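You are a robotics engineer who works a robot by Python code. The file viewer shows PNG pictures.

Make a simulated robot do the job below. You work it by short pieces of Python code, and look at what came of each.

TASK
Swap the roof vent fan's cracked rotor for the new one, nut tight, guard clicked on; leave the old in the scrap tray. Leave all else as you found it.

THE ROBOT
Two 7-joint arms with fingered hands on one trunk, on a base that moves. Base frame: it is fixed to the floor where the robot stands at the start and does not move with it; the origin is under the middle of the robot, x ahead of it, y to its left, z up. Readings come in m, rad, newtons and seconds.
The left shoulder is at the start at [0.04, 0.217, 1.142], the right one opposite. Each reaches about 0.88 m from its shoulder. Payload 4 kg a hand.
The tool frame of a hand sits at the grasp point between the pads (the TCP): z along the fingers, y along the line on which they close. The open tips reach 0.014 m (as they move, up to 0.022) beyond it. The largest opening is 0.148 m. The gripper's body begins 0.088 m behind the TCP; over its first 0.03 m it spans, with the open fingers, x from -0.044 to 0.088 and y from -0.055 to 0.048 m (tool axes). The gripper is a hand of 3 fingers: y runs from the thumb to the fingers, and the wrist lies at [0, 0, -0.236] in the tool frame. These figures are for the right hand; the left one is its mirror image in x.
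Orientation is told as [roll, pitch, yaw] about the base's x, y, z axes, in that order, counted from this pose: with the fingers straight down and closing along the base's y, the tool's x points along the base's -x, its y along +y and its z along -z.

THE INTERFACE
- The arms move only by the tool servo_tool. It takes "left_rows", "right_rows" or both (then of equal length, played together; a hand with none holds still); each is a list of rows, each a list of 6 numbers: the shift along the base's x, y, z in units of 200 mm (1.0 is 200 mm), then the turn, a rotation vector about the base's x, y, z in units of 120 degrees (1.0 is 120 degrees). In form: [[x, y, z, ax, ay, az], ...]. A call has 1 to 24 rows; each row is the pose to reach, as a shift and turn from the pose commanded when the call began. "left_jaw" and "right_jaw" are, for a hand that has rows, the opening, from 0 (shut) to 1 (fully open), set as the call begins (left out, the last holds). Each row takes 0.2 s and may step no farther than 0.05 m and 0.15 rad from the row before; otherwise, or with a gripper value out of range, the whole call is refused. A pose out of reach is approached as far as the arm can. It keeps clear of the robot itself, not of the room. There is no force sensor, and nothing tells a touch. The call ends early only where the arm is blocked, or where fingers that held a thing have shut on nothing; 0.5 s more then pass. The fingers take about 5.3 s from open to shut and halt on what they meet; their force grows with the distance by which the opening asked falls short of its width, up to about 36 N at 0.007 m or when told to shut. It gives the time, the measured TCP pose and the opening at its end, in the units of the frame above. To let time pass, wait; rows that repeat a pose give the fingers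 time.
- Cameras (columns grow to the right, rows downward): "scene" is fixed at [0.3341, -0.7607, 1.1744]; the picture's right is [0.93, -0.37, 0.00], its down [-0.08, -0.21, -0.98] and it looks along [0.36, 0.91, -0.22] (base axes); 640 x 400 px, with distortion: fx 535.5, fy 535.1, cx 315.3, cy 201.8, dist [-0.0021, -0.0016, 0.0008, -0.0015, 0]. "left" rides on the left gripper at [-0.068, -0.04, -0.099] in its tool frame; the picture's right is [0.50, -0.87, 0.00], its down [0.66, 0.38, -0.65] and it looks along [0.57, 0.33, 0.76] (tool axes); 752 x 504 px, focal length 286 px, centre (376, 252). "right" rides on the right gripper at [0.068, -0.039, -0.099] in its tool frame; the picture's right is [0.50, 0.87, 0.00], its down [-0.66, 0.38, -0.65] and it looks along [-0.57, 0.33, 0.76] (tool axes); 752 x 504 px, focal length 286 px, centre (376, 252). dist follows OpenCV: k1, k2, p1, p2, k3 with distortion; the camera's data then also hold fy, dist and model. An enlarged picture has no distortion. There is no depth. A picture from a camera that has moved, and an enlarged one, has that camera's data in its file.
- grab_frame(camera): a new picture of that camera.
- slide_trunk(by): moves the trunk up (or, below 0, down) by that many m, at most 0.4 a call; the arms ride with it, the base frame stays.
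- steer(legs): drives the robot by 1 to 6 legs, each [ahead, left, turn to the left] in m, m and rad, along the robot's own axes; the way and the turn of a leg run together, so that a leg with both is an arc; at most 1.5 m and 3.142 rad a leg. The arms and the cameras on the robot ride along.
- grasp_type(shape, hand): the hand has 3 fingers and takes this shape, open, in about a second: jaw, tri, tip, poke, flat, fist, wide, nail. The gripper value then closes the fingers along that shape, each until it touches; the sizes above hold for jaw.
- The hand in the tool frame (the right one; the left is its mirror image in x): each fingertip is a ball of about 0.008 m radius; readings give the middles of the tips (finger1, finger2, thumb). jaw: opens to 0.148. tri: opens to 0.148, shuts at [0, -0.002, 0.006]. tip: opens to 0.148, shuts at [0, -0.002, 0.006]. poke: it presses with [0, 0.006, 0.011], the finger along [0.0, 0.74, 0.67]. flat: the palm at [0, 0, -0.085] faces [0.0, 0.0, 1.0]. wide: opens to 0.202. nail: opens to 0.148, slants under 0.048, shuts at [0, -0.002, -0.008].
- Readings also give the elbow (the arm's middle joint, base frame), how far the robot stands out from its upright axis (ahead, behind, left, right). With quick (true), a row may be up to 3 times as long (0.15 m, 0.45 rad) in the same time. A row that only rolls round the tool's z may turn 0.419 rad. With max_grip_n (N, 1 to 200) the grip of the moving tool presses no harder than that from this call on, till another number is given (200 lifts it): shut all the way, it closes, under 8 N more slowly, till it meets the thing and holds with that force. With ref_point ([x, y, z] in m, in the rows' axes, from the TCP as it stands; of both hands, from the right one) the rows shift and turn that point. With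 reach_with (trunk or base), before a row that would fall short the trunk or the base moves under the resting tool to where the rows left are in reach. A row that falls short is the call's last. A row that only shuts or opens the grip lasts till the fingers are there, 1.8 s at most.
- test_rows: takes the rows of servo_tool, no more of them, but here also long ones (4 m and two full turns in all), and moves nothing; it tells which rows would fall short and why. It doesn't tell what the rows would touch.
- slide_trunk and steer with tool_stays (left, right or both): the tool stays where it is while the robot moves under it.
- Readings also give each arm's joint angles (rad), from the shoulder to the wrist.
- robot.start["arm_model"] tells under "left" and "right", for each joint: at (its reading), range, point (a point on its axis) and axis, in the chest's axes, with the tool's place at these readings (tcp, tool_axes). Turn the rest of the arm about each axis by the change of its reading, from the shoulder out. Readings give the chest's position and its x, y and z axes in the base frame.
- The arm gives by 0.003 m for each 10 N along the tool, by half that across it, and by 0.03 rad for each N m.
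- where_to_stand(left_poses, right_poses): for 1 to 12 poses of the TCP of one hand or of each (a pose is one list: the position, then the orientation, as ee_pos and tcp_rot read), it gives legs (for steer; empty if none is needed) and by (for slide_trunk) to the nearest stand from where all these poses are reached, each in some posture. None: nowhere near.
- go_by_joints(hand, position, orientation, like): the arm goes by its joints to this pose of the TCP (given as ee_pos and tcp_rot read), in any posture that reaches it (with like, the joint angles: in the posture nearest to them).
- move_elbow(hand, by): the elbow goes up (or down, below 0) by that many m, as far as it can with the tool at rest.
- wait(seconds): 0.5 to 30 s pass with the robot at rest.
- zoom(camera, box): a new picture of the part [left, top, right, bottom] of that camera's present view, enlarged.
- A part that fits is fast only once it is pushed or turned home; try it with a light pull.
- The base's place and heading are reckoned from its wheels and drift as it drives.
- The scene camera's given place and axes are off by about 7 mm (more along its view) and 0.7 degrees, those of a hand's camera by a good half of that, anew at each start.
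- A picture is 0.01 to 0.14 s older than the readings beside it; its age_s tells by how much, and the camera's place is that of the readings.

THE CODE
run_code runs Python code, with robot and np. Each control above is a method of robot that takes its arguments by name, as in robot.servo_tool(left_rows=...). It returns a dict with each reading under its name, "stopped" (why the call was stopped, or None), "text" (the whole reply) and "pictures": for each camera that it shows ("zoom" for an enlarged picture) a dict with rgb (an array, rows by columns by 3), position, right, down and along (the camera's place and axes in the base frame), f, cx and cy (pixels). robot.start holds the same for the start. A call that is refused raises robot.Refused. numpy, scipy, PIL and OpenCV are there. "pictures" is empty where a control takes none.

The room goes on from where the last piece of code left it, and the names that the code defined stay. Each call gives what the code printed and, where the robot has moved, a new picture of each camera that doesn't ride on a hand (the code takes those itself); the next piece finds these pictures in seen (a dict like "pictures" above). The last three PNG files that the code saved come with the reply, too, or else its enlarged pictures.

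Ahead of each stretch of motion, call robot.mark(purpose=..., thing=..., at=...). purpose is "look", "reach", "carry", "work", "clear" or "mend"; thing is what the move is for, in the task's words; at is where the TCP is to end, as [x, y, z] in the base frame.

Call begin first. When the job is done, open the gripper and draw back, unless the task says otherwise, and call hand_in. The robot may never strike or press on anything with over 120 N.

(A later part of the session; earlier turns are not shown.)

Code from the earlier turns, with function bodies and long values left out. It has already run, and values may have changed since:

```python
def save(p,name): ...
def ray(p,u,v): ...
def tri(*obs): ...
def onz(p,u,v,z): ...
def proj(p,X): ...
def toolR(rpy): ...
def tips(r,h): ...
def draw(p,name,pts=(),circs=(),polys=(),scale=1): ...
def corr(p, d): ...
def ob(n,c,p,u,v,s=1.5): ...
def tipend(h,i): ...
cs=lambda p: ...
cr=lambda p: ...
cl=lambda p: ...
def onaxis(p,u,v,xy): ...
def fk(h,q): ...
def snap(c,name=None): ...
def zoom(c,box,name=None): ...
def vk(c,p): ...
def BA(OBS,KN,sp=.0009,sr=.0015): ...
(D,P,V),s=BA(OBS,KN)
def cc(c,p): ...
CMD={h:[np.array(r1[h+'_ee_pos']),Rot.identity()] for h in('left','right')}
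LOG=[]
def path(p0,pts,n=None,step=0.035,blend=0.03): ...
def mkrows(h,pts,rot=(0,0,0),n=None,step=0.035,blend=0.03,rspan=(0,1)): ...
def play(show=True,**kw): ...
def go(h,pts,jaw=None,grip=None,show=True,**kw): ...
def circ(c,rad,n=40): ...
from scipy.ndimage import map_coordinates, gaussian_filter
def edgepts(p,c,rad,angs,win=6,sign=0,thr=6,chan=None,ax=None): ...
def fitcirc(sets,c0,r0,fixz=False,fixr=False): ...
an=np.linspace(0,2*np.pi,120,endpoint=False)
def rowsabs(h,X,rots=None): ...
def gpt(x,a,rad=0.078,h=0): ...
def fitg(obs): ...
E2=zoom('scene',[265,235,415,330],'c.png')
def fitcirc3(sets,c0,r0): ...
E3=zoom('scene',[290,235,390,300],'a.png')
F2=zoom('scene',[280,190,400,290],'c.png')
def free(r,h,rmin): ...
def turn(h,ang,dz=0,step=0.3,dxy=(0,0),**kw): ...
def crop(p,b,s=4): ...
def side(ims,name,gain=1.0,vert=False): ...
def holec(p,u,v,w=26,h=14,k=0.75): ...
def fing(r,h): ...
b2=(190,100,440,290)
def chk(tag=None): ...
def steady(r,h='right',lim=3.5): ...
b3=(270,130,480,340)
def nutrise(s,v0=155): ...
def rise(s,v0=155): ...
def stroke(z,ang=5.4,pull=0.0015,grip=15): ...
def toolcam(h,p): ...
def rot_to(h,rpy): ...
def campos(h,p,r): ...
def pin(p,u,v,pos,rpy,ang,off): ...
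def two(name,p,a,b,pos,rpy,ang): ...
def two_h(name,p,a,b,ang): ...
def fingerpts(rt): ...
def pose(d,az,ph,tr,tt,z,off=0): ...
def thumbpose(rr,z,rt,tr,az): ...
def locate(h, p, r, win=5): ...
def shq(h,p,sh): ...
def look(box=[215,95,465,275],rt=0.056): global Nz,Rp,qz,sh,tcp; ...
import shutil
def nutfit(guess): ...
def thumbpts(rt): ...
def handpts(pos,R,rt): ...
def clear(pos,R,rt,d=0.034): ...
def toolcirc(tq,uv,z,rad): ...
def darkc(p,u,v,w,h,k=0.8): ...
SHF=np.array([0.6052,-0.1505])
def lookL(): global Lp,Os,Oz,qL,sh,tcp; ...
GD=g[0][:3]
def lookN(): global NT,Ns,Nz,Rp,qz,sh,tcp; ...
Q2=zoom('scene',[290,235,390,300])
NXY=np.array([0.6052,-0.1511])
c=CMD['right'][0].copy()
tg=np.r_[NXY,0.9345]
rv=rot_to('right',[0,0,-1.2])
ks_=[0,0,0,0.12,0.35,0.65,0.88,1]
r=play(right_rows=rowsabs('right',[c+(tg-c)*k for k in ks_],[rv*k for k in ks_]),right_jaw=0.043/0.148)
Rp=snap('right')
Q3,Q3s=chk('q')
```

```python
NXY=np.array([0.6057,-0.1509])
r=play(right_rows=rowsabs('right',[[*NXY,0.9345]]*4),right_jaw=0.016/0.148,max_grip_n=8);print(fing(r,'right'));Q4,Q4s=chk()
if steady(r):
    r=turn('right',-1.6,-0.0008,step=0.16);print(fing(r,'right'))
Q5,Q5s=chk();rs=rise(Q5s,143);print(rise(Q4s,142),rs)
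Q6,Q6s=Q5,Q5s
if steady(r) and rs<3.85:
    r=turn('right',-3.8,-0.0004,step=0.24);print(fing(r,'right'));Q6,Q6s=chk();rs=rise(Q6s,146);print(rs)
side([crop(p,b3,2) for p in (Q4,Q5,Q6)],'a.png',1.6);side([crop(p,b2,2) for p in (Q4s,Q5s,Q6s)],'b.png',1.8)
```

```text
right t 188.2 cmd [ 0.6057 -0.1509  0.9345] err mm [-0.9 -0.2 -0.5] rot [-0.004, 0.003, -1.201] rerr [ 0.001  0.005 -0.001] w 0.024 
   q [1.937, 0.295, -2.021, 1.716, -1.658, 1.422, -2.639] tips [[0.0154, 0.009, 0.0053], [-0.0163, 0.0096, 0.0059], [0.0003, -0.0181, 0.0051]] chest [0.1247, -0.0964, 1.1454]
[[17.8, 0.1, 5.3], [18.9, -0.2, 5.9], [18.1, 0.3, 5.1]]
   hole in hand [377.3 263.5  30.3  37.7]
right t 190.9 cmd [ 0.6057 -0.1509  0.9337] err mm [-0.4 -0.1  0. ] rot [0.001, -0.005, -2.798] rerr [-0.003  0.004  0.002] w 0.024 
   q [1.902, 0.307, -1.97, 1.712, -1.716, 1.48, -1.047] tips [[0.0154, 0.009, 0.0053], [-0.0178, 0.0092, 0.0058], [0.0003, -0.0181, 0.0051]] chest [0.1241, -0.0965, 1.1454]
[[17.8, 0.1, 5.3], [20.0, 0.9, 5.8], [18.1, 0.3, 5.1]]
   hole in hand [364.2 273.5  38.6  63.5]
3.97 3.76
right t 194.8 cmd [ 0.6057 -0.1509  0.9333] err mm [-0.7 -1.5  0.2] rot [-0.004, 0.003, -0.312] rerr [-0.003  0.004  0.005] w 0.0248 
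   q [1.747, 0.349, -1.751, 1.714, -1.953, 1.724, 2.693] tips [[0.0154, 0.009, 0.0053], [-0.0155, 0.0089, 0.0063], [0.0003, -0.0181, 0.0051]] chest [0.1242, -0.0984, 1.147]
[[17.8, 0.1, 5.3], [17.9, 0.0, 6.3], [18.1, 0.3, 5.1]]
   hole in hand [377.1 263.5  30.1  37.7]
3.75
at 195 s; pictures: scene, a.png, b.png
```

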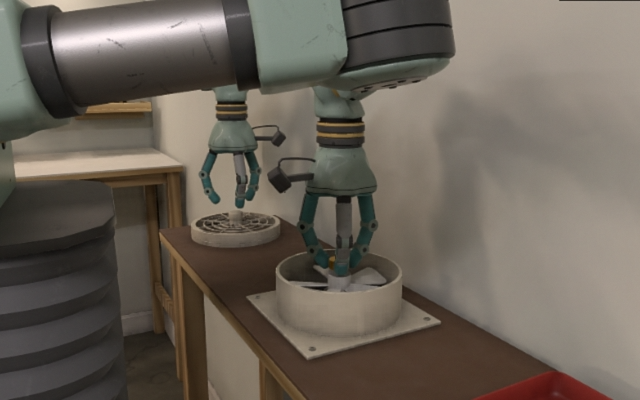

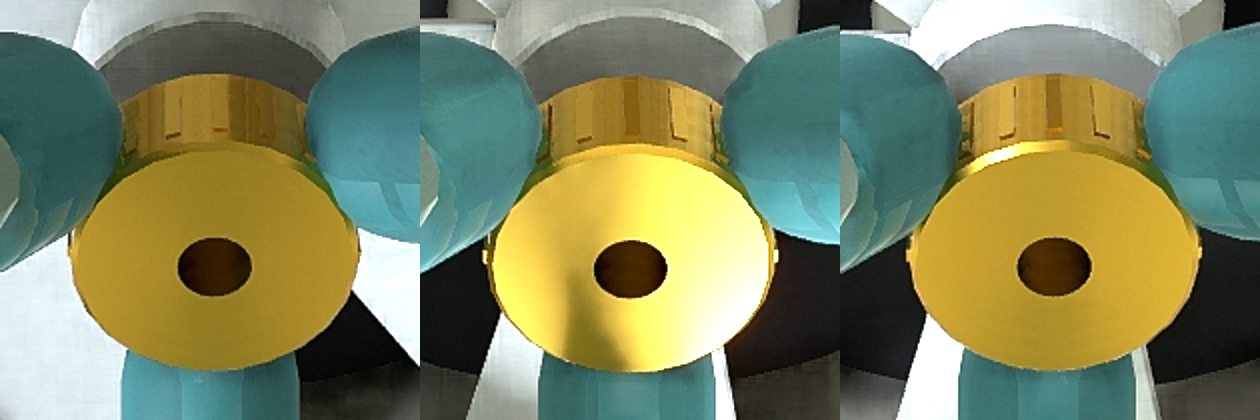

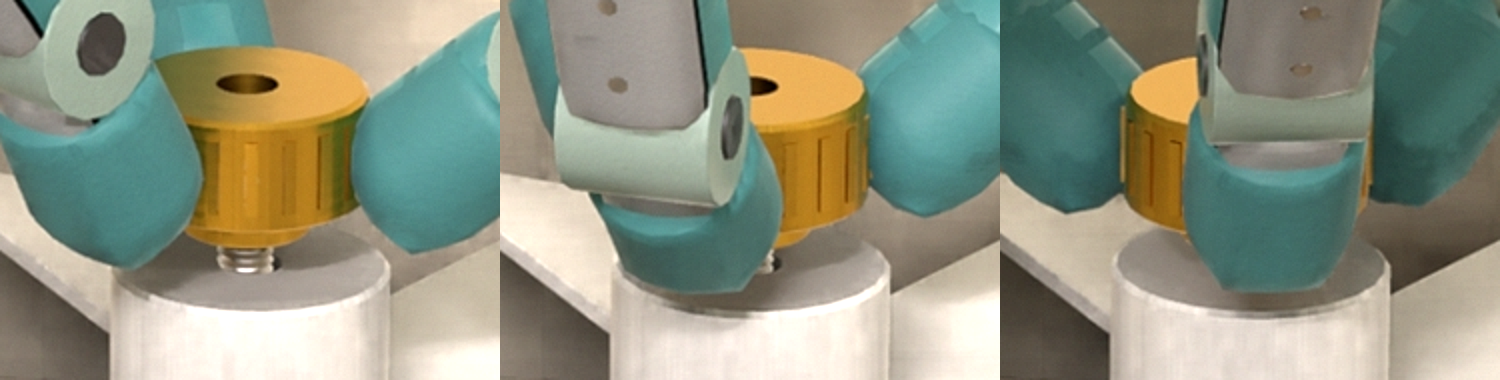

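```python
NXY=np.array([0.6059,-0.1507])
def back(rs_exp,ang=5.4):
    global r
    r=play(right_rows=rowsabs('right',[[*NXY,0.9308+rs_exp/1000]]*4),right_jaw=0.043/0.148,show=False)
    if not free(r,'right',0.025): print('not open',fing(r,'right'));return None
    r=turn('right',ang,0,step=0.36)
    if r['stopped'] or not free(r,'right',0.026) or np.abs(LOG[-1][3]).max()>0.02: print(r['text']);return None
    p,s=chk();PIC.append((p,s));v=rise(s,int(160-rs_exp/0.2215));print('   RISE',v);return v
PIC=[];exp=3.13
for i in range(4):
    rs=back(exp)
    if rs is None or abs(rs-exp)>0.15 or rs<1.0: break
    r=play(right_rows=[[0]*6],right_jaw=0.014/0.148,max_grip_n=10,show=False);print('   grip',fing(r,'right'))
    if not steady(r): break
    r=turn('right',-5.4,-0.00086,step=0.26);print('  ',fing(r,'right'))
    if not steady(r) or np.abs(LOG[-1][3]).max()>0.02: print(r['text']);break
    exp=rs-0.84
side([crop(s,b2,2) for p,s in PIC[-3:]],'b.png',1.6);save(PIC[-1][0],'a.png')
```

```text
right t 200.4 cmd [ 0.6059 -0.1507  0.9339] err mm [-0.8 -0.5  0.4] rot [-0.006, 0.0, -1.198] rerr [-0.002  0.006  0.002] w 0.042 
   q [1.932, 0.295, -2.018, 1.714, -1.663, 1.428, -2.642] tips [[0.0248, 0.0149, 0.0055], [-0.0253, 0.0155, 0.006], [-0.0004, -0.0293, 0.0056]] chest [0.1242, -0.0985, 1.147]
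   hole in hand [376.9 260.4  30.1  37.5]
   RISE 3.12
   grip [[17.7, -0.3, 4.6], [18.4, -0.1, 4.9], [17.9, -0.0, 5.1]]
right t 206.4 cmd [ 0.6059 -0.1507  0.9331] err mm [ 0.3 -1.  -1.2] rot [-0.005, 0.006, -0.31] rerr [-0.003  0.007  0.007] w 0.0234 
   q [1.749, 0.347, -1.747, 1.703, -1.946, 1.73, 2.681] tips [[0.0155, 0.0086, 0.0046], [-0.0149, 0.0076, 0.0046], [0.0003, -0.0188, 0.0063]] chest [0.1239, -0.0977, 1.1456]
   [[17.7, -0.3, 4.6], [16.7, 0.9, 4.6], [18.8, 0.3, 6.3]]
right t 212.0 cmd [ 0.6059 -0.1507  0.9331] err mm [ 1.   0.7 -0.8] rot [-0.001, 0.0, -1.198] rerr [-0.     0.001  0.002] w 0.043 
   q [1.932, 0.297, -2.016, 1.716, -1.669, 1.428, -2.641] tips [[0.0257, 0.0147, 0.0063], [-0.0246, 0.016, 0.006], [0.0006, -0.029, 0.0066]] chest [0.1243, -0.0975, 1.1456]
   hole in hand [374.5 261.3  30.1  37.8]
   RISE 2.27
   grip [[17.2, 0.4, 5.1], [17.7, -1.1, 6.0], [18.5, 0.1, 5.6]]
right t 218.6 cmd [ 0.6059 -0.1507  0.9322] err mm [ 0.2  1.  -1. ] rot [-0.006, 0.003, -0.315] rerr [-0.005  0.005  0.002] w 0.0214 
   q [1.756, 0.346, -1.763, 1.71, -1.937, 1.709, 2.698] tips [[0.0164, 0.0084, 0.0052], [-0.0144, 0.0092, 0.0057], [0.0001, -0.0185, 0.0056]] chest [0.1251, -0.0975, 1.1473]
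   [[18.4, -0.9, 5.2], [17.1, -0.8, 5.7], [18.5, 0.1, 5.6]]
right t 224.2 cmd [ 0.6059 -0.1507  0.9322] err mm [1.3 0.4 0.3] rot [-0.004, 0.004, -1.199] rerr [0.002 0.005 0.001] w 0.0416 
   q [1.932, 0.293, -2.018, 1.71, -1.66, 1.424, -2.646] tips [[0.0243, 0.0146, 0.0065], [-0.0249, 0.0155, 0.0063], [-0.0005, -0.0298, 0.0047]] chest [0.125, -0.0972, 1.1473]
   hole in hand [369.4 259.7  30.   37.3]
   RISE 1.43
   grip [[17.1, 0.0, 3.9], [18.7, 0.2, 5.0], [19.3, 0.1, 4.7]]
right t 230.1 cmd [ 0.6059 -0.1507  0.9314] err mm [ 0.1  0.3 -0.9] rot [-0.003, 0.007, -0.317] rerr [-0.001  0.008 -0.   ] w 0.0256 
   q [1.763, 0.344, -1.772, 1.707, -1.922, 1.698, 2.7] tips [[0.0159, 0.0072, 0.0048], [-0.0159, 0.0079, 0.0054], [0.0009, -0.0206, 0.006]] chest [0.1245, -0.098, 1.146]
   [[17.4, -1.7, 4.8], [17.7, 1.1, 5.4], [20.6, 0.9, 6.0]]
right t 235.7 cmd [ 0.6059 -0.1507  0.9314] err mm [ 0.3 -0.4  0.3] rot [0.0, 0.0, -1.2] rerr [-0. -0.  0.] w 0.0437 
   q [1.934, 0.293, -2.023, 1.712, -1.662, 1.421, -2.639] tips [[0.0263, 0.0149, 0.0057], [-0.0264, 0.0139, 0.006], [-0.0001, -0.0297, 0.0042]] chest [0.1243, -0.0978, 1.146]
   hole in hand [371.1 257.4  29.9  37.6]
   RISE 0.6
at 236 s; pictures: scene, b.png, a.png
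```

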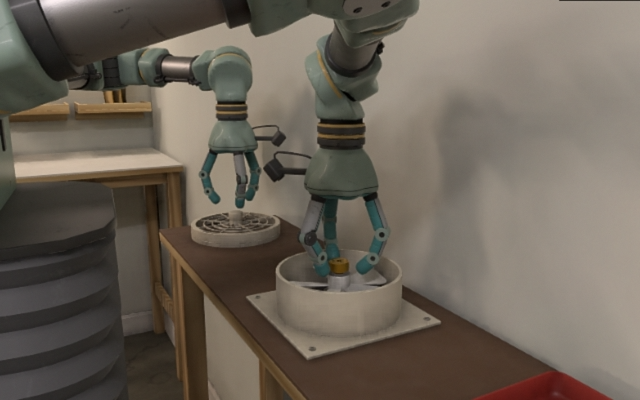

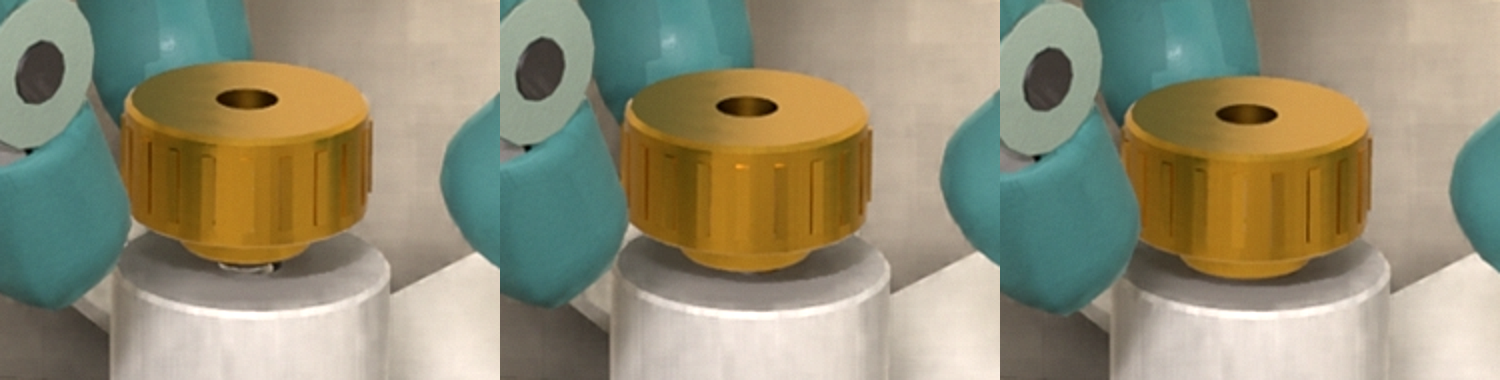

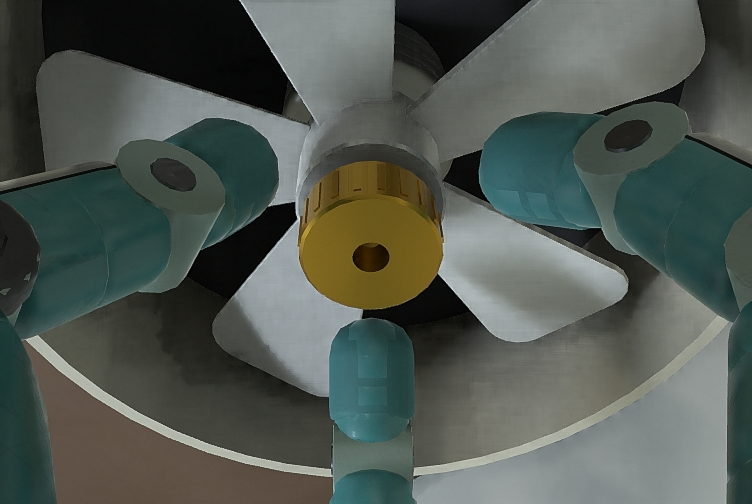

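```python
NXY=np.array([0.6056,-0.1511])
robot.mark(purpose='work',thing='nut',at=[0.6056,-0.1511,0.9303])
r=play(right_rows=rowsabs('right',[[*NXY,0.931]]*5),right_jaw=0.012/0.148,max_grip_n=16);print(fing(r,'right'))
ST=[chk()]
if steady(r):
    r=turn('right',-3.5,-0.0006,step=0.24);print(fing(r,'right'));ST.append(chk())
for i in range(3):
    if not steady(r): break
    r=turn('right',-0.2,0,step=0.1);print(fing(r,'right'));ST.append(chk())
def strips(ST):
    side([crop(p,(290,150,465,225),4) for p,s in ST],'a.png',1.7,vert=True)
    side([crop(s,b2,2) for p,s in ST[-3:]],'b.png',1.6)
strips(ST);print([rise(s,159) for p,s in ST])
```

```text
right t 237.4 cmd [ 0.6056 -0.1511  0.931 ] err mm [ 1.   0.5 -1.2] rot [0.0, 0.0, -1.201] rerr [-0.    -0.    -0.001] w 0.0261 
   q [1.932, 0.293, -2.023, 1.716, -1.663, 1.419, -2.634] tips [[0.0149, 0.0089, 0.0031], [-0.0156, 0.0093, 0.005], [-0.0004, -0.0189, 0.0045]] chest [0.1245, -0.0977, 1.146]
[[17.4, 0.3, 3.1], [18.2, -0.3, 5.0], [18.9, -0.4, 4.5]]
   hole in hand [373.2 263.2  30.   37.8]
right t 241.1 cmd [ 0.6056 -0.1511  0.9304] err mm [-1.6  0.1 -1.9] rot [0.0, 0.008, 1.582] rerr [-0.008 -0.    -0.001] w 0.0267 
   q [1.855, 0.321, -1.909, 1.717, -1.792, 1.548, 0.852] tips [[0.0165, 0.0062, 0.0042], [-0.0136, 0.0094, 0.0043], [0.0005, -0.0177, 0.0043]] chest [0.124, -0.0978, 1.1463]
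[[17.4, -2.9, 4.2], [16.5, -1.3, 4.3], [17.7, 0.5, 4.3]]
   hole in hand [374.  262.5  29.9  38.2]
right t 242.2 cmd [ 0.6056 -0.1511  0.9304] err mm [-1.5  0.5 -1.9] rot [0.0, 0.004, 1.391] rerr [-0.004  0.001  0.008] w 0.0267 
   q [1.845, 0.325, -1.895, 1.717, -1.803, 1.559, 1.04] tips [[0.0165, 0.0062, 0.0042], [-0.0136, 0.0094, 0.0043], [0.0005, -0.0177, 0.0043]] chest [0.1242, -0.0978, 1.1463]
[[17.4, -2.9, 4.2], [16.5, -1.3, 4.3], [17.7, 0.5, 4.3]]
   hole in hand [374.6 261.2  30.   38.2]
right t 243.3 cmd [ 0.6056 -0.1511  0.9304] err mm [ 1.8  1.  -1.4] rot [0.004, 0.004, 1.197] rerr [-0.002  0.005  0.014] w 0.0258 
   q [1.836, 0.326, -1.883, 1.709, -1.812, 1.574, 1.222] tips [[0.0169, 0.0065, 0.0054], [-0.0164, 0.0066, 0.0036], [0.0004, -0.0166, 0.0041]] chest [0.1248, -0.0975, 1.1463]
[[17.9, -2.8, 5.4], [17.5, 2.5, 3.6], [16.6, 0.4, 4.1]]
   hole in hand [382.7 262.7  29.8  38. ]
right t 244.4 cmd [ 0.6056 -0.1511  0.9304] err mm [ 1.4 -1.7 -0.4] rot [-0.002, 0.006, 0.991] rerr [-0.006  0.002  0.008] w 0.0262 
   q [1.829, 0.33, -1.871, 1.71, -1.827, 1.59, 1.424] tips [[0.0169, 0.0065, 0.0054], [-0.0156, 0.0079, 0.0049], [-0.0004, -0.0162, 0.0031]] chest [0.1258, -0.098, 1.1456]
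[[17.9, -2.8, 5.4], [17.5, 1.0, 4.9], [16.2, -0.4, 3.1]]
   hole in hand [385.8 263.9  29.4  37.6]
[np.float64(0.59), np.float64(-0.35), np.float64(5.36), np.float64(0.02), np.float64(0.01)]
at 244 s; pictures: scene, a.png, b.png
```

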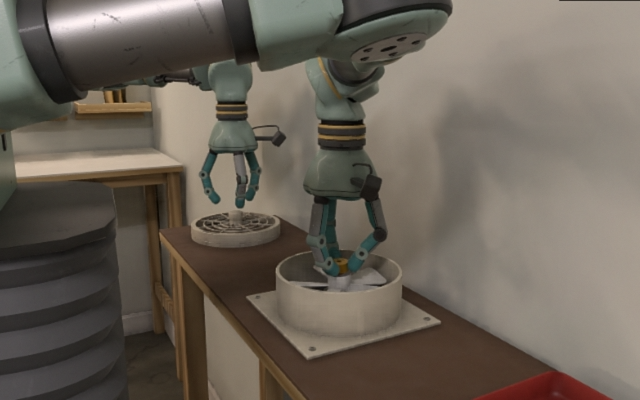

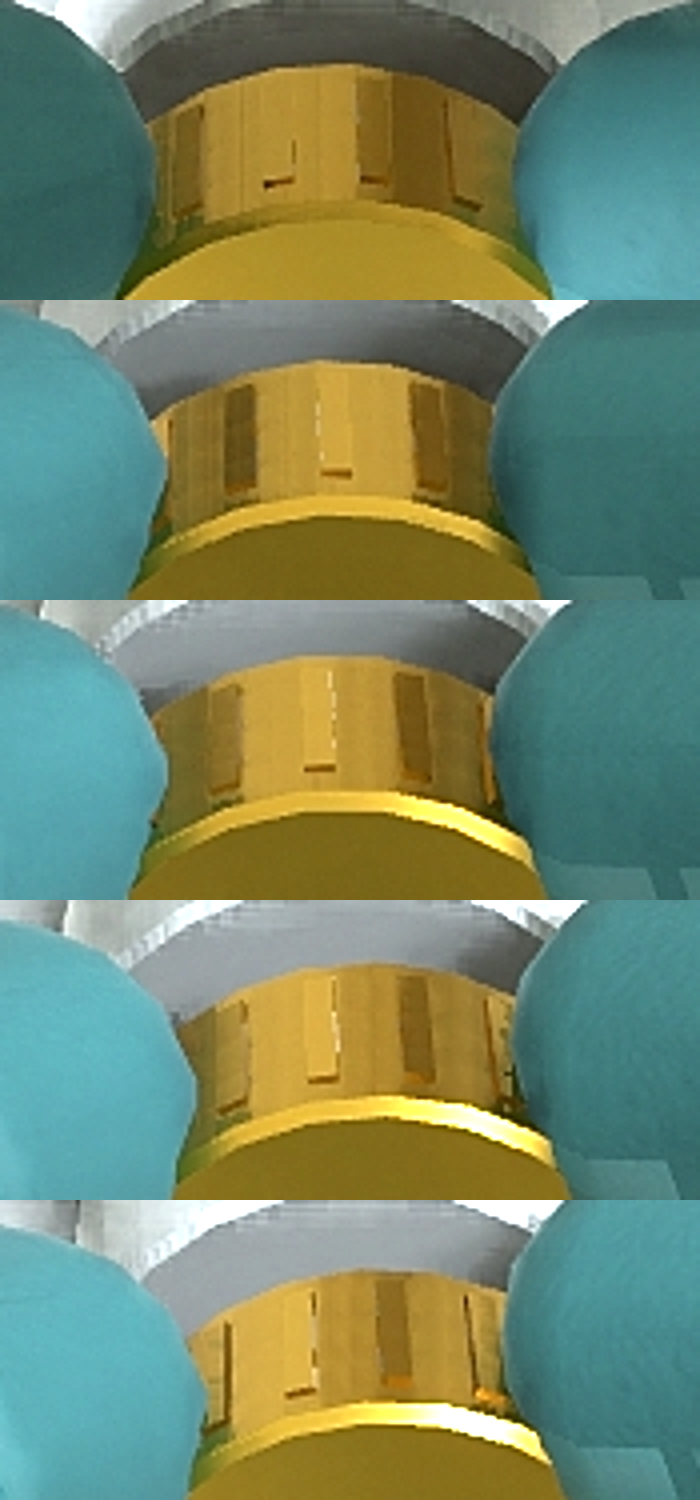

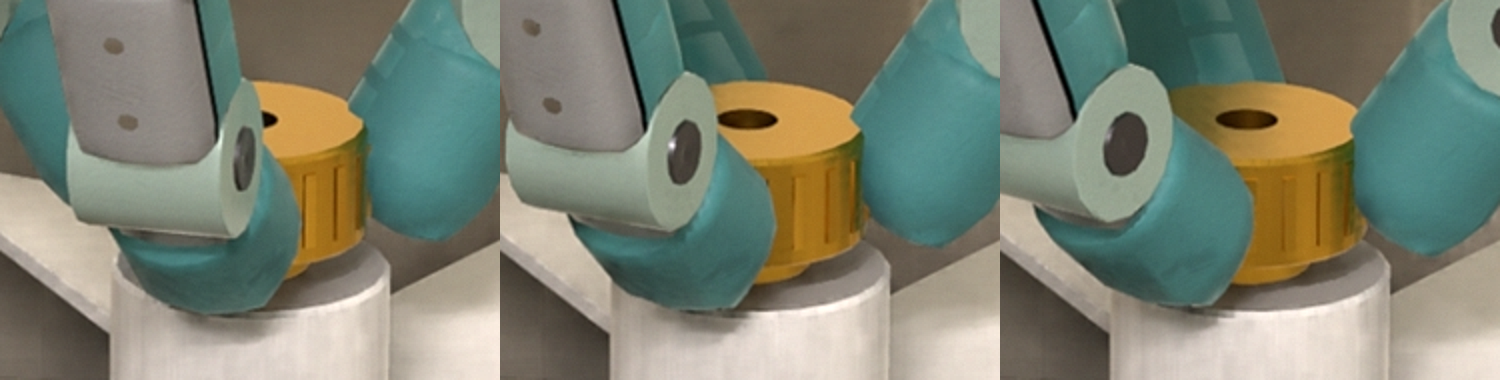

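```python
def ribphase(s):
    # phase (deg, mod 18) of the 20 knurl ribs in a scene zoom
    q=cs(s);a=np.asarray(s['rgb']).astype(float);A=np.radians(np.arange(-180,-50,0.25));cen=onz(cs(E3),313.5,159.9,0.9285)
    prof=[];gold=[]
    for z in np.linspace(0.9185,0.925,12):
        uv=proj(q,np.c_[cen[0]+.0131*np.cos(A),cen[1]+.0131*np.sin(A),np.full(len(A),z)])
        ch=[map_coordinates(a[...,k],[uv[:,1]-.5,uv[:,0]-.5],order=1) for k in range(3)];prof.append(ch[0]);gold.append(ch[0]-ch[2]>30)
    return np.degrees(A),np.mean(prof,0),np.all(gold,0)
def unwrap(ss,name):
    rows=[]
    for s in ss:
        q=cs(s);a=np.asarray(s['rgb']).astype(float);A,Zz=np.meshgrid(np.radians(np.arange(-180,-50,0.125)),np.linspace(0.9275,0.917,60));cen=onz(cs(E3),313.5,159.9,0.9285)
        uv=proj(q,np.stack([cen[0]+.0131*np.cos(A),cen[1]+.0131*np.sin(A),Zz],-1))
        im=np.stack([map_coordinates(a[...,k],[uv[...,1]-.5,uv[...,0]-.5],order=3) for k in range(3)],-1);im[-2:]=0;im[-8:,::80]=255;rows.append(im)
    side(rows,name,1.9,vert=True)
r=play(right_rows=[[0]*6],right_jaw=0.034/0.148);print(fing(r,'right'));ST.append(chk())
hc=holec(ST[-1][0],376,261,40,34);dl=(hc[0]-375.5)*0.000176*np.array(ST[-1][0]['right']);dl[2]=0;print(dl)
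r=play(right_rows=rowsabs('right',[CMD['right'][0]+dl+[0,0,0.0004]]*3),right_jaw=0.010/0.148,max_grip_n=27);print(fing(r,'right'));ST.append(chk())
for i in range(2):
    if not steady(r): break
    r=turn('right',-0.18,0,step=0.09);print(fing(r,'right'));ST.append(chk())
strips(ST[-4:]);unwrap([E3]+[s for p,s in ST[1:]],'c.png');print([rise(s,159) for p,s in ST[-4:]])
```

```text
right t 245.3 cmd [ 0.6056 -0.1511  0.9304] err mm [ 1.  -1.6  0.3] rot [-0.001, 0.006, 0.987] rerr [-0.006  0.002  0.004] w 0.0318 
   q [1.831, 0.33, -1.871, 1.714, -1.827, 1.593, 1.431] tips [[0.0197, 0.0074, 0.0046], [-0.0193, 0.0097, 0.005], [0.0002, -0.019, 0.0041]] chest [0.1258, -0.0975, 1.1448]
[[20.8, -3.4, 4.6], [21.6, 1.2, 5.0], [19.0, 0.2, 4.1]]
   hole in hand [376.8 261.5  29.4  37.3]
[-0.0002  0.      0.    ]
right t 247.0 cmd [ 0.6054 -0.1511  0.9308] err mm [ 0.5  0.9 -1.3] rot [-0.003, 0.007, 0.987] rerr [-0.007  0.001  0.004] w 0.0277 
   q [1.829, 0.328, -1.871, 1.712, -1.829, 1.592, 1.431] tips [[0.0168, 0.0057, 0.004], [-0.0148, 0.0074, 0.0045], [-0.0001, -0.0164, 0.0034]] chest [0.124, -0.0974, 1.1456]
[[17.4, -3.5, 4.0], [16.5, 1.0, 4.5], [16.4, -0.1, 3.4]]
   hole in hand [380.2 264.2  29.9  37.5]
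[np.float64(0.02), np.float64(0.01), np.float64(0.0), np.float64(0.01)]
at 247 s; pictures: scene, a.png, b.png, c.png
```

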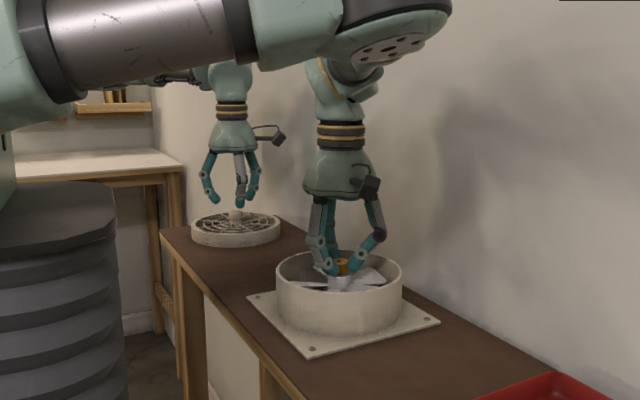

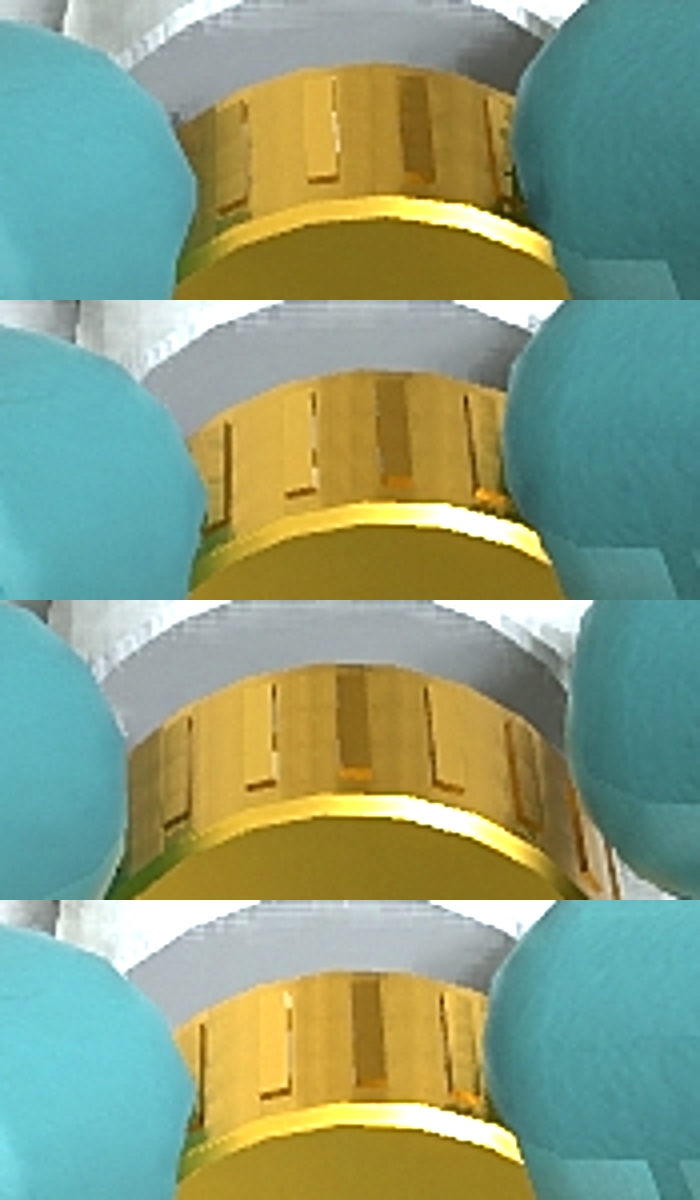

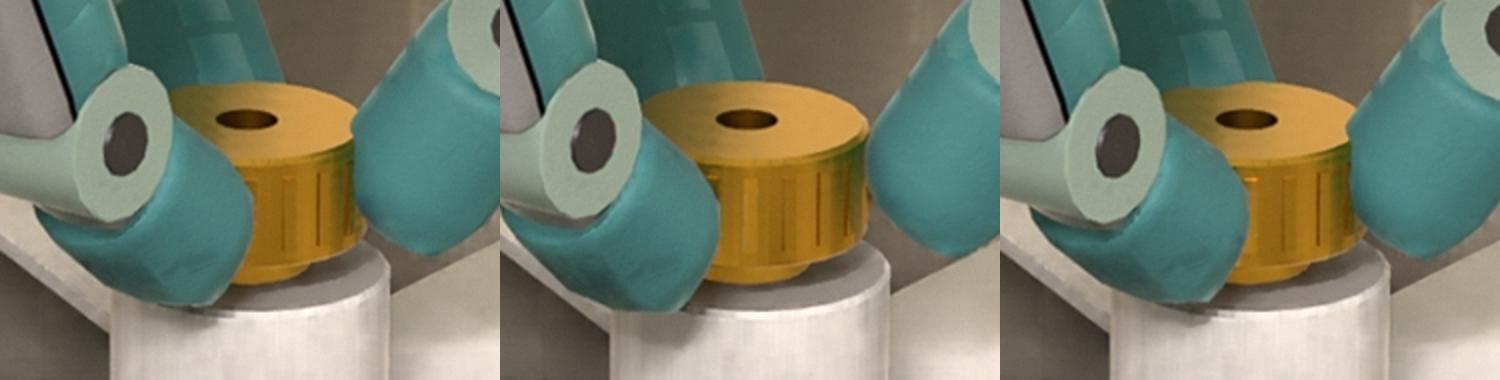

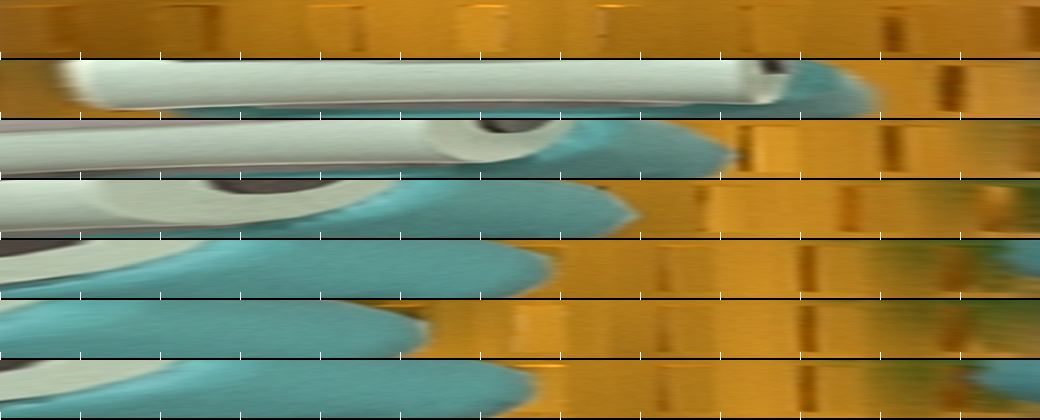

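```python
for i in range(2):
    if not steady(r,lim=6): break
    r=turn('right',-0.2,0,step=0.1);print(fing(r,'right'));ST.append(chk())
strips(ST[-3:]);unwrap([E3]+[s for p,s in ST[-3:]],'c.png');print([rise(s,159) for p,s in ST[-3:]])
```

```text
right t 248.0 cmd [ 0.6054 -0.1511  0.9308] err mm [ 0.7  1.  -1. ] rot [0.002, 0.004, 0.792] rerr [-0.001  0.004  0.009] w 0.0276 
   q [1.819, 0.333, -1.854, 1.712, -1.841, 1.606, 1.621] tips [[0.0186, 0.005, 0.0036], [-0.0138, 0.0101, 0.0036], [-0.0001, -0.0164, 0.0034]] chest [0.1243, -0.0978, 1.1456]
[[18.6, -5.0, 3.6], [17.0, -1.8, 3.6], [16.4, -0.1, 3.4]]
   hole in hand [381.3 261.8  30.1  37.9]
right t 249.0 cmd [ 0.6054 -0.1511  0.9308] err mm [ 0.   1.  -1.1] rot [0.002, 0.007, 0.59] rerr [-0.002  0.007  0.007] w 0.0271 
   q [1.808, 0.335, -1.841, 1.712, -1.855, 1.623, 1.819] tips [[0.017, 0.0041, 0.0031], [-0.0129, 0.0108, 0.0047], [-0.0001, -0.0164, 0.0034]] chest [0.1238, -0.0978, 1.1456]
[[16.8, -4.9, 3.1], [16.6, -2.9, 4.7], [16.4, -0.1, 3.4]]
   hole in hand [377.3 263.   30.2  37.8]
[np.float64(0.01), np.float64(0.01), np.float64(0.02)]
at 249 s; pictures: scene, a.png, b.png, c.png
```

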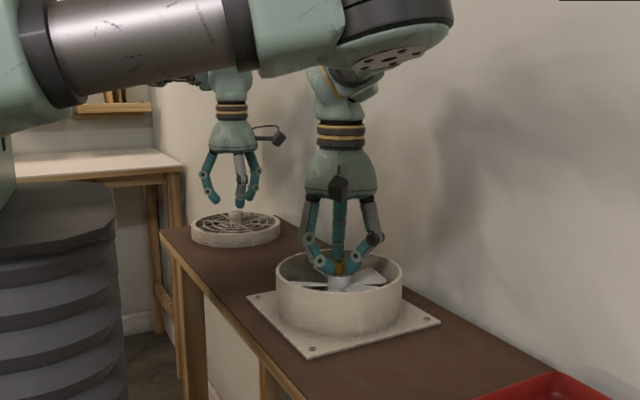

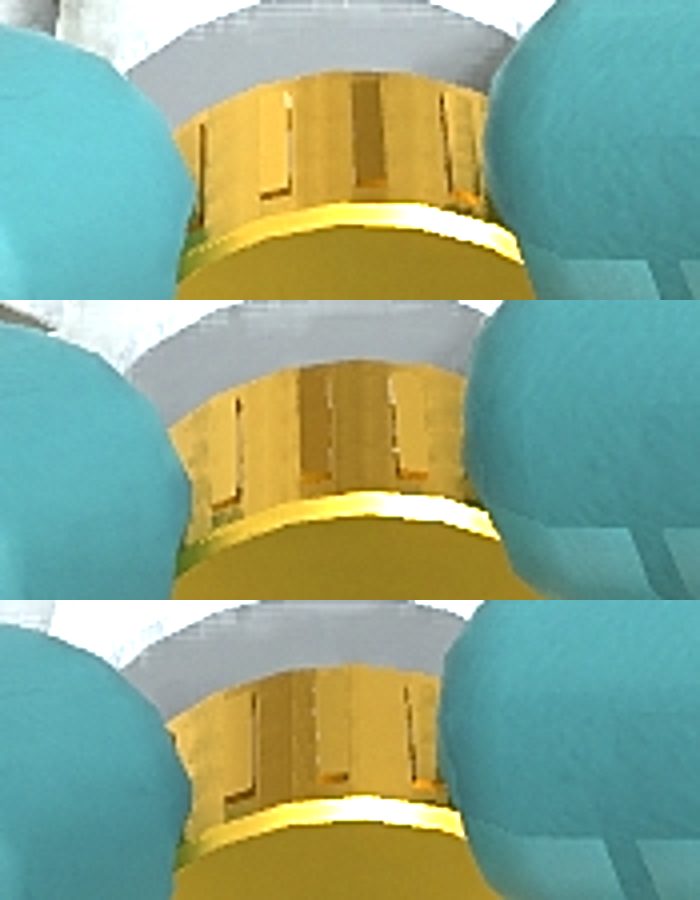

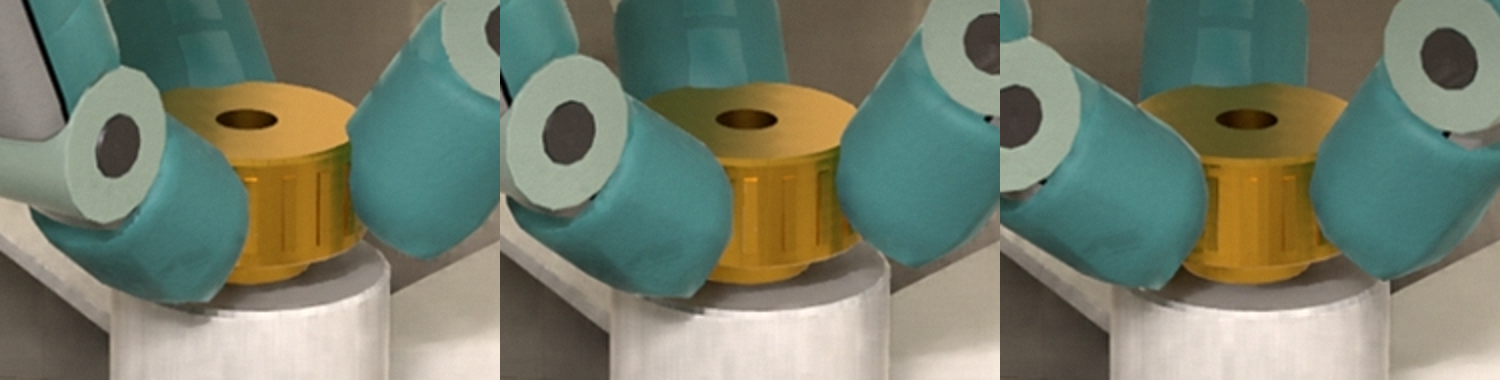

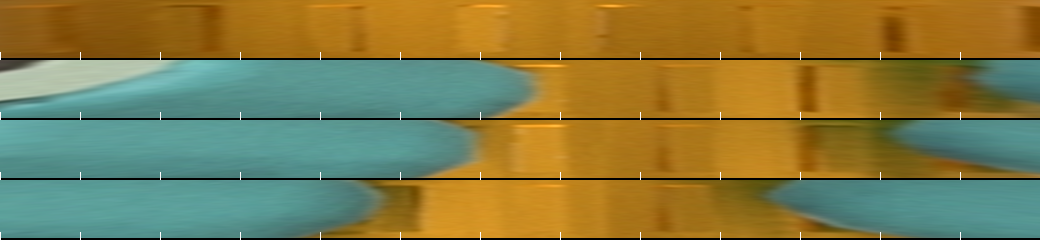

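```python
def holez(s,gam=1.0):
    q=cs(s);a=(np.asarray(s['rgb']).astype(float)[...,:2].mean(2)/255)**gam;cen=onz(cs(E3),313.5,159.9,0.9285);out=[]
    c=proj(q,cen);hw=q['f']*0.0033/0.71;hh=hw*0.345
    for u in range(int(c[0]-hw*.6),int(c[0]+hw*.6)+1):
        h=hh*np.sqrt(1-((u+.5-c[0])/hw)**2);ed=[]
        for sg in(-1,1):
            v=c[1]+sg*h
            for it in range(3):
                vs=v+np.linspace(-2.5,2.5,51);g=map_coordinates(a[:,u],[vs-.5],order=3);lo,hi=g[:4].mean(),g[-4:].mean()
                v=v+2.5-5*np.mean((g-lo)/(hi-lo))
            ed.append(v)
        out.append(np.mean(ed))
    return round(-(np.median(out)-c[1])*0.71/q['f']/0.939*1000,3)
for gam in(1,2.2):
    print('first',[holez(s,gam) for s in(E3,E2,F2)],'then',[holez(s,gam) for p,s in ST[3:]],'now',[holez(zoom('scene',bx),gam) for bx in([290,235,390,300],[265,235,415,330],[280,190,400,290])])
save(ST[-1][0],'a.png')
```

```text
first [np.float64(0.013), np.float64(-0.037), np.float64(-0.055)] then [np.float64(0.017), np.float64(0.005), np.float64(0.01), np.float64(0.022), np.float64(0.034), np.float64(0.019)] now [np.float64(0.011), np.float64(-0.022), np.float64(-0.031)]
first [np.float64(0.007), np.float64(-0.028), np.float64(-0.061)] then [np.float64(0.018), np.float64(-0.0), np.float64(0.007), np.float64(0.021), np.float64(0.026), np.float64(0.016)] now [np.float64(0.019), np.float64(-0.002), np.float64(-0.045)]
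at 249 s; pictures: a.png
```

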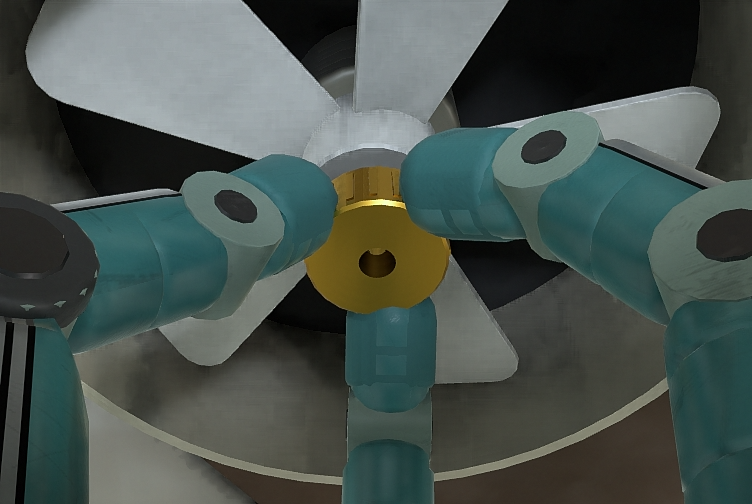

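```python
r=play(right_rows=[[0]*6],right_jaw=0.046/0.148);print(fing(r,'right'))
r=turn('right',0.5,-0.0012,step=0.25);print(fing(r,'right'));ST.append(chk())
hc=holec(ST[-1][0],376,263,40,34);dl=(hc[0]-375.5)*0.000176*np.array(ST[-1][0]['right']);dl[2]=0;print(dl)
r=play(right_rows=rowsabs('right',[CMD['right'][0]+dl]*5),right_jaw=0.008/0.148,max_grip_n=36);print(fing(r,'right'));ST.append(chk())
if steady(r,lim=5):
    r=turn('right',-0.6,0,step=0.2);print(fing(r,'right'));ST.append(chk())
strips(ST[-3:]);unwrap([E3]+[s for p,s in ST[-3:]],'c.png');print([holez(s) for p,s in ST[-3:]])
```

```text
right t 250.8 cmd [ 0.6054 -0.1511  0.9308] err mm [ 0.3 -1.4 -0.3] rot [-0.001, 0.005, 0.584] rerr [-0.004  0.004  0.001] w 0.0462 
   q [1.808, 0.335, -1.84, 1.712, -1.855, 1.625, 1.824] tips [[0.0263, 0.015, 0.0059], [-0.0256, 0.0168, 0.006], [-0.0003, -0.0305, 0.0062]] chest [0.1235, -0.0973, 1.1456]
[[30.3, -0.2, 5.9], [30.6, -1.7, 6.0], [30.5, -0.3, 6.2]]
right t 251.9 cmd [ 0.6054 -0.1511  0.9296] err mm [ 0.7 -0.7  0.3] rot [0.004, 0.006, 1.086] rerr [-0.003  0.006  0.003] w 0.0462 
   q [1.827, 0.33, -1.873, 1.712, -1.824, 1.587, 1.332] tips [[0.0263, 0.015, 0.0059], [-0.0256, 0.0168, 0.006], [-0.0003, -0.0305, 0.0062]] chest [0.1241, -0.0983, 1.1457]
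[[30.3, -0.2, 5.9], [30.6, -1.7, 6.0], [30.5, -0.3, 6.2]]
   hole in hand [376.6 266.2  29.7  37.9]
[-0.0002 -0.      0.    ]
right t 253.6 cmd [ 0.6052 -0.1511  0.9296] err mm [ 0.4  0.2 -2.1] rot [0.004, 0.006, 1.086] rerr [-0.003  0.006  0.003] w 0.0235 
   q [1.827, 0.33, -1.873, 1.716, -1.826, 1.585, 1.339] tips [[0.0139, 0.0094, 0.0052], [-0.0146, 0.0083, 0.0047], [-0.0004, -0.0165, 0.0045]] chest [0.126, -0.0974, 1.1462]
[[16.7, 1.2, 5.2], [16.8, 0.1, 4.7], [16.5, -0.4, 4.5]]
   hole in hand [375.6 267.   30.1  38.1]
right t 254.9 cmd [ 0.6052 -0.1511  0.9296] err mm [ 0.8  0.9 -2. ] rot [-0.004, 0.003, 0.488] rerr [-0.005  0.001  0.005] w 0.0234 
   q [1.81, 0.333, -1.85, 1.717, -1.857, 1.609, 1.934] tips [[0.0182, 0.0024, 0.0033], [-0.0081, 0.0145, 0.0026], [-0.0001, -0.0173, 0.004]] chest [0.1262, -0.0971, 1.1465]
[[17.0, -7.0, 3.3], [14.3, -8.5, 2.6], [17.3, -0.1, 4.0]]
   hole in hand [378.2 268.2  30.5  38.6]
[np.float64(0.018), np.float64(0.018), np.float64(-0.002)]
at 255 s; pictures: scene, a.png, b.png, c.png
```

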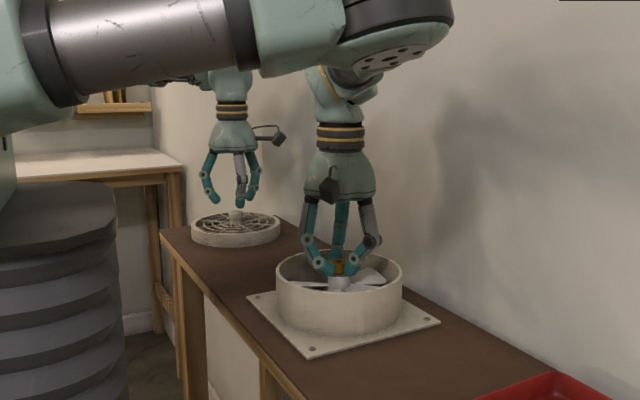

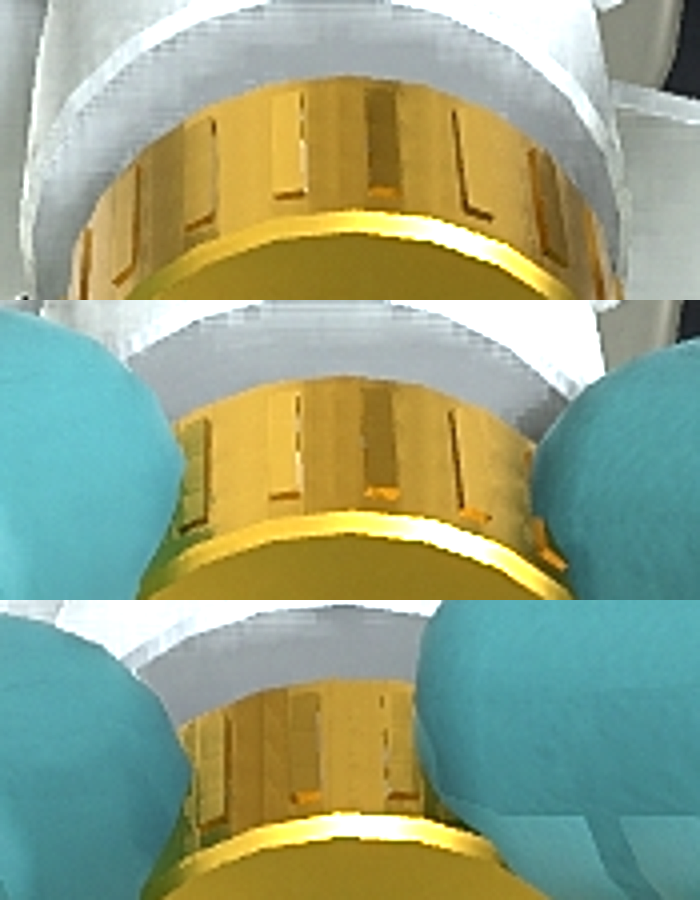

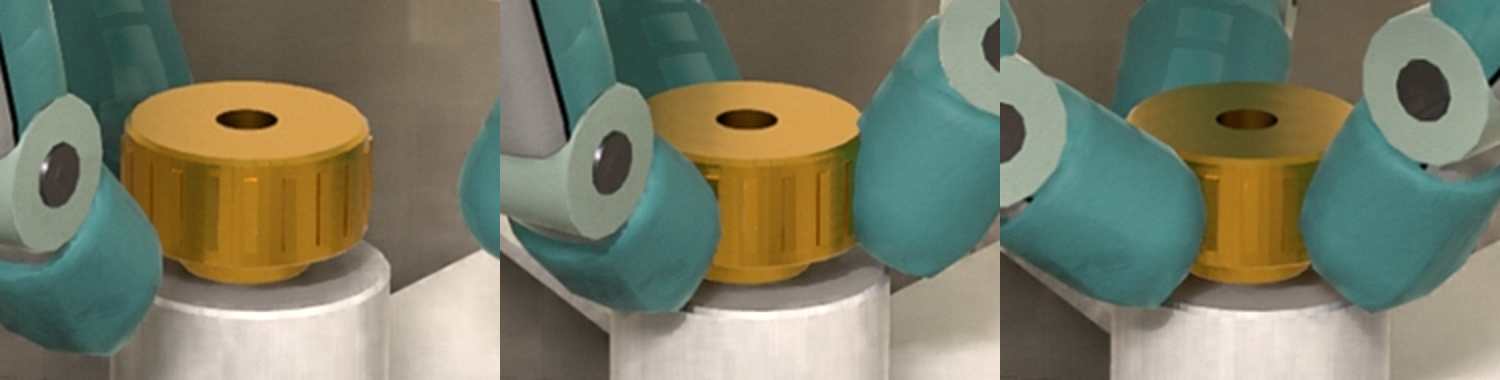

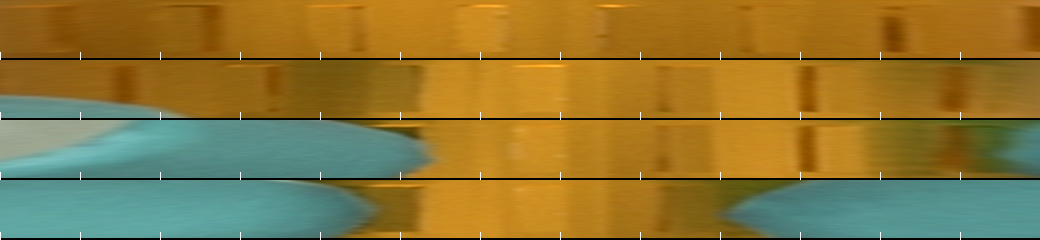

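```python
robot.mark(purpose='clear',thing='nut',at=[0.56,-0.45,1.06])
r=play(right_rows=[[0]*6],right_jaw=0.052/0.148);print(fing(r,'right'))
if free(r,'right',0.03):
    c=CMD['right'][0].copy()
    rows=mkrows('right',[[c[0],c[1],1.0],[0.56,-0.45,1.06]],rot=(0,0,-0.4),n=13,blend=0.035)
    t=robot.test_rows(right_rows=rows)['text'];print(t)
    if t.startswith('every'): r=play(right_rows=rows,right_jaw=0.1/0.148)
U0=zoom('scene',[290,235,390,300],'a.png');unwrap([E3,ST[-3][1],U0],'c.png');print(holez(U0))
Lp24=snap('left','b.png');q=corr(Lp24,D['left']);E=edgepts(q,GD,0.0868,an,win=8,sign=-1,thr=4);g=fitcirc([(q,E)],GD,0.0868,fixr=True);print(g,fitcirc3([(q,E)],GD,0.0868))
rel=g[0][:3]-campos('left',Lp24,r);print(rel,r['left_ee_pos'],r['left_tcp_rot'],CMD['left'][0],CMD['left'][1].as_rotvec())
```

```text
right t 256.1 cmd [ 0.6052 -0.1511  0.9296] err mm [0.5 0.2 0.4] rot [-0.004, 0.004, 0.484] rerr [-0.005  0.002  0.001] w 0.0514 
   q [1.813, 0.333, -1.85, 1.714, -1.85, 1.613, 1.93] tips [[0.0289, 0.0157, 0.0069], [-0.028, 0.0173, 0.0058], [-0.0007, -0.0332, 0.006]] chest [0.1255, -0.0976, 1.1463]
[[32.9, -0.9, 6.9], [32.9, -1.0, 5.8], [33.2, -0.7, 6.0]]
every row is in reach
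right fingertips at the last pose, as now bent (base frame): [[0.53, -0.436, 1.054], [0.587, -0.429, 1.054], [0.563, -0.483, 1.054]]
right t 259.9 cmd [ 0.56 -0.45  1.06] err mm [ 2.3 -1.4  0.1] rot [-0.005, 0.005, 0.088] rerr [-0.005  0.005  0.005] w 0.0986 
   q [2.243, 1.028, -2.007, 1.827, -1.883, 2.011, 1.552] tips [[0.0498, 0.029, 0.006], [-0.0508, 0.0292, 0.0063], [0.0002, -0.0577, 0.0058]] chest [0.1243, -0.0994, 1.1468]
0.014
(array([0.5651, 0.25  , 0.8835, 0.0868]), np.float64(0.08007534540875605), 79) (array([ 0.5651,  0.25  ,  0.8836, -0.0019,  0.0012]), np.float64(0.07154492110217348), 79)
[-0.0016  0.0012 -0.0538] [0.5657, 0.2483, 0.9363] [-0.006, -0.002, 0.002] [0.5653 0.2486 0.935 ] [0. 0. 0.]
at 260 s; pictures: scene, a.png, c.png, b.png
```

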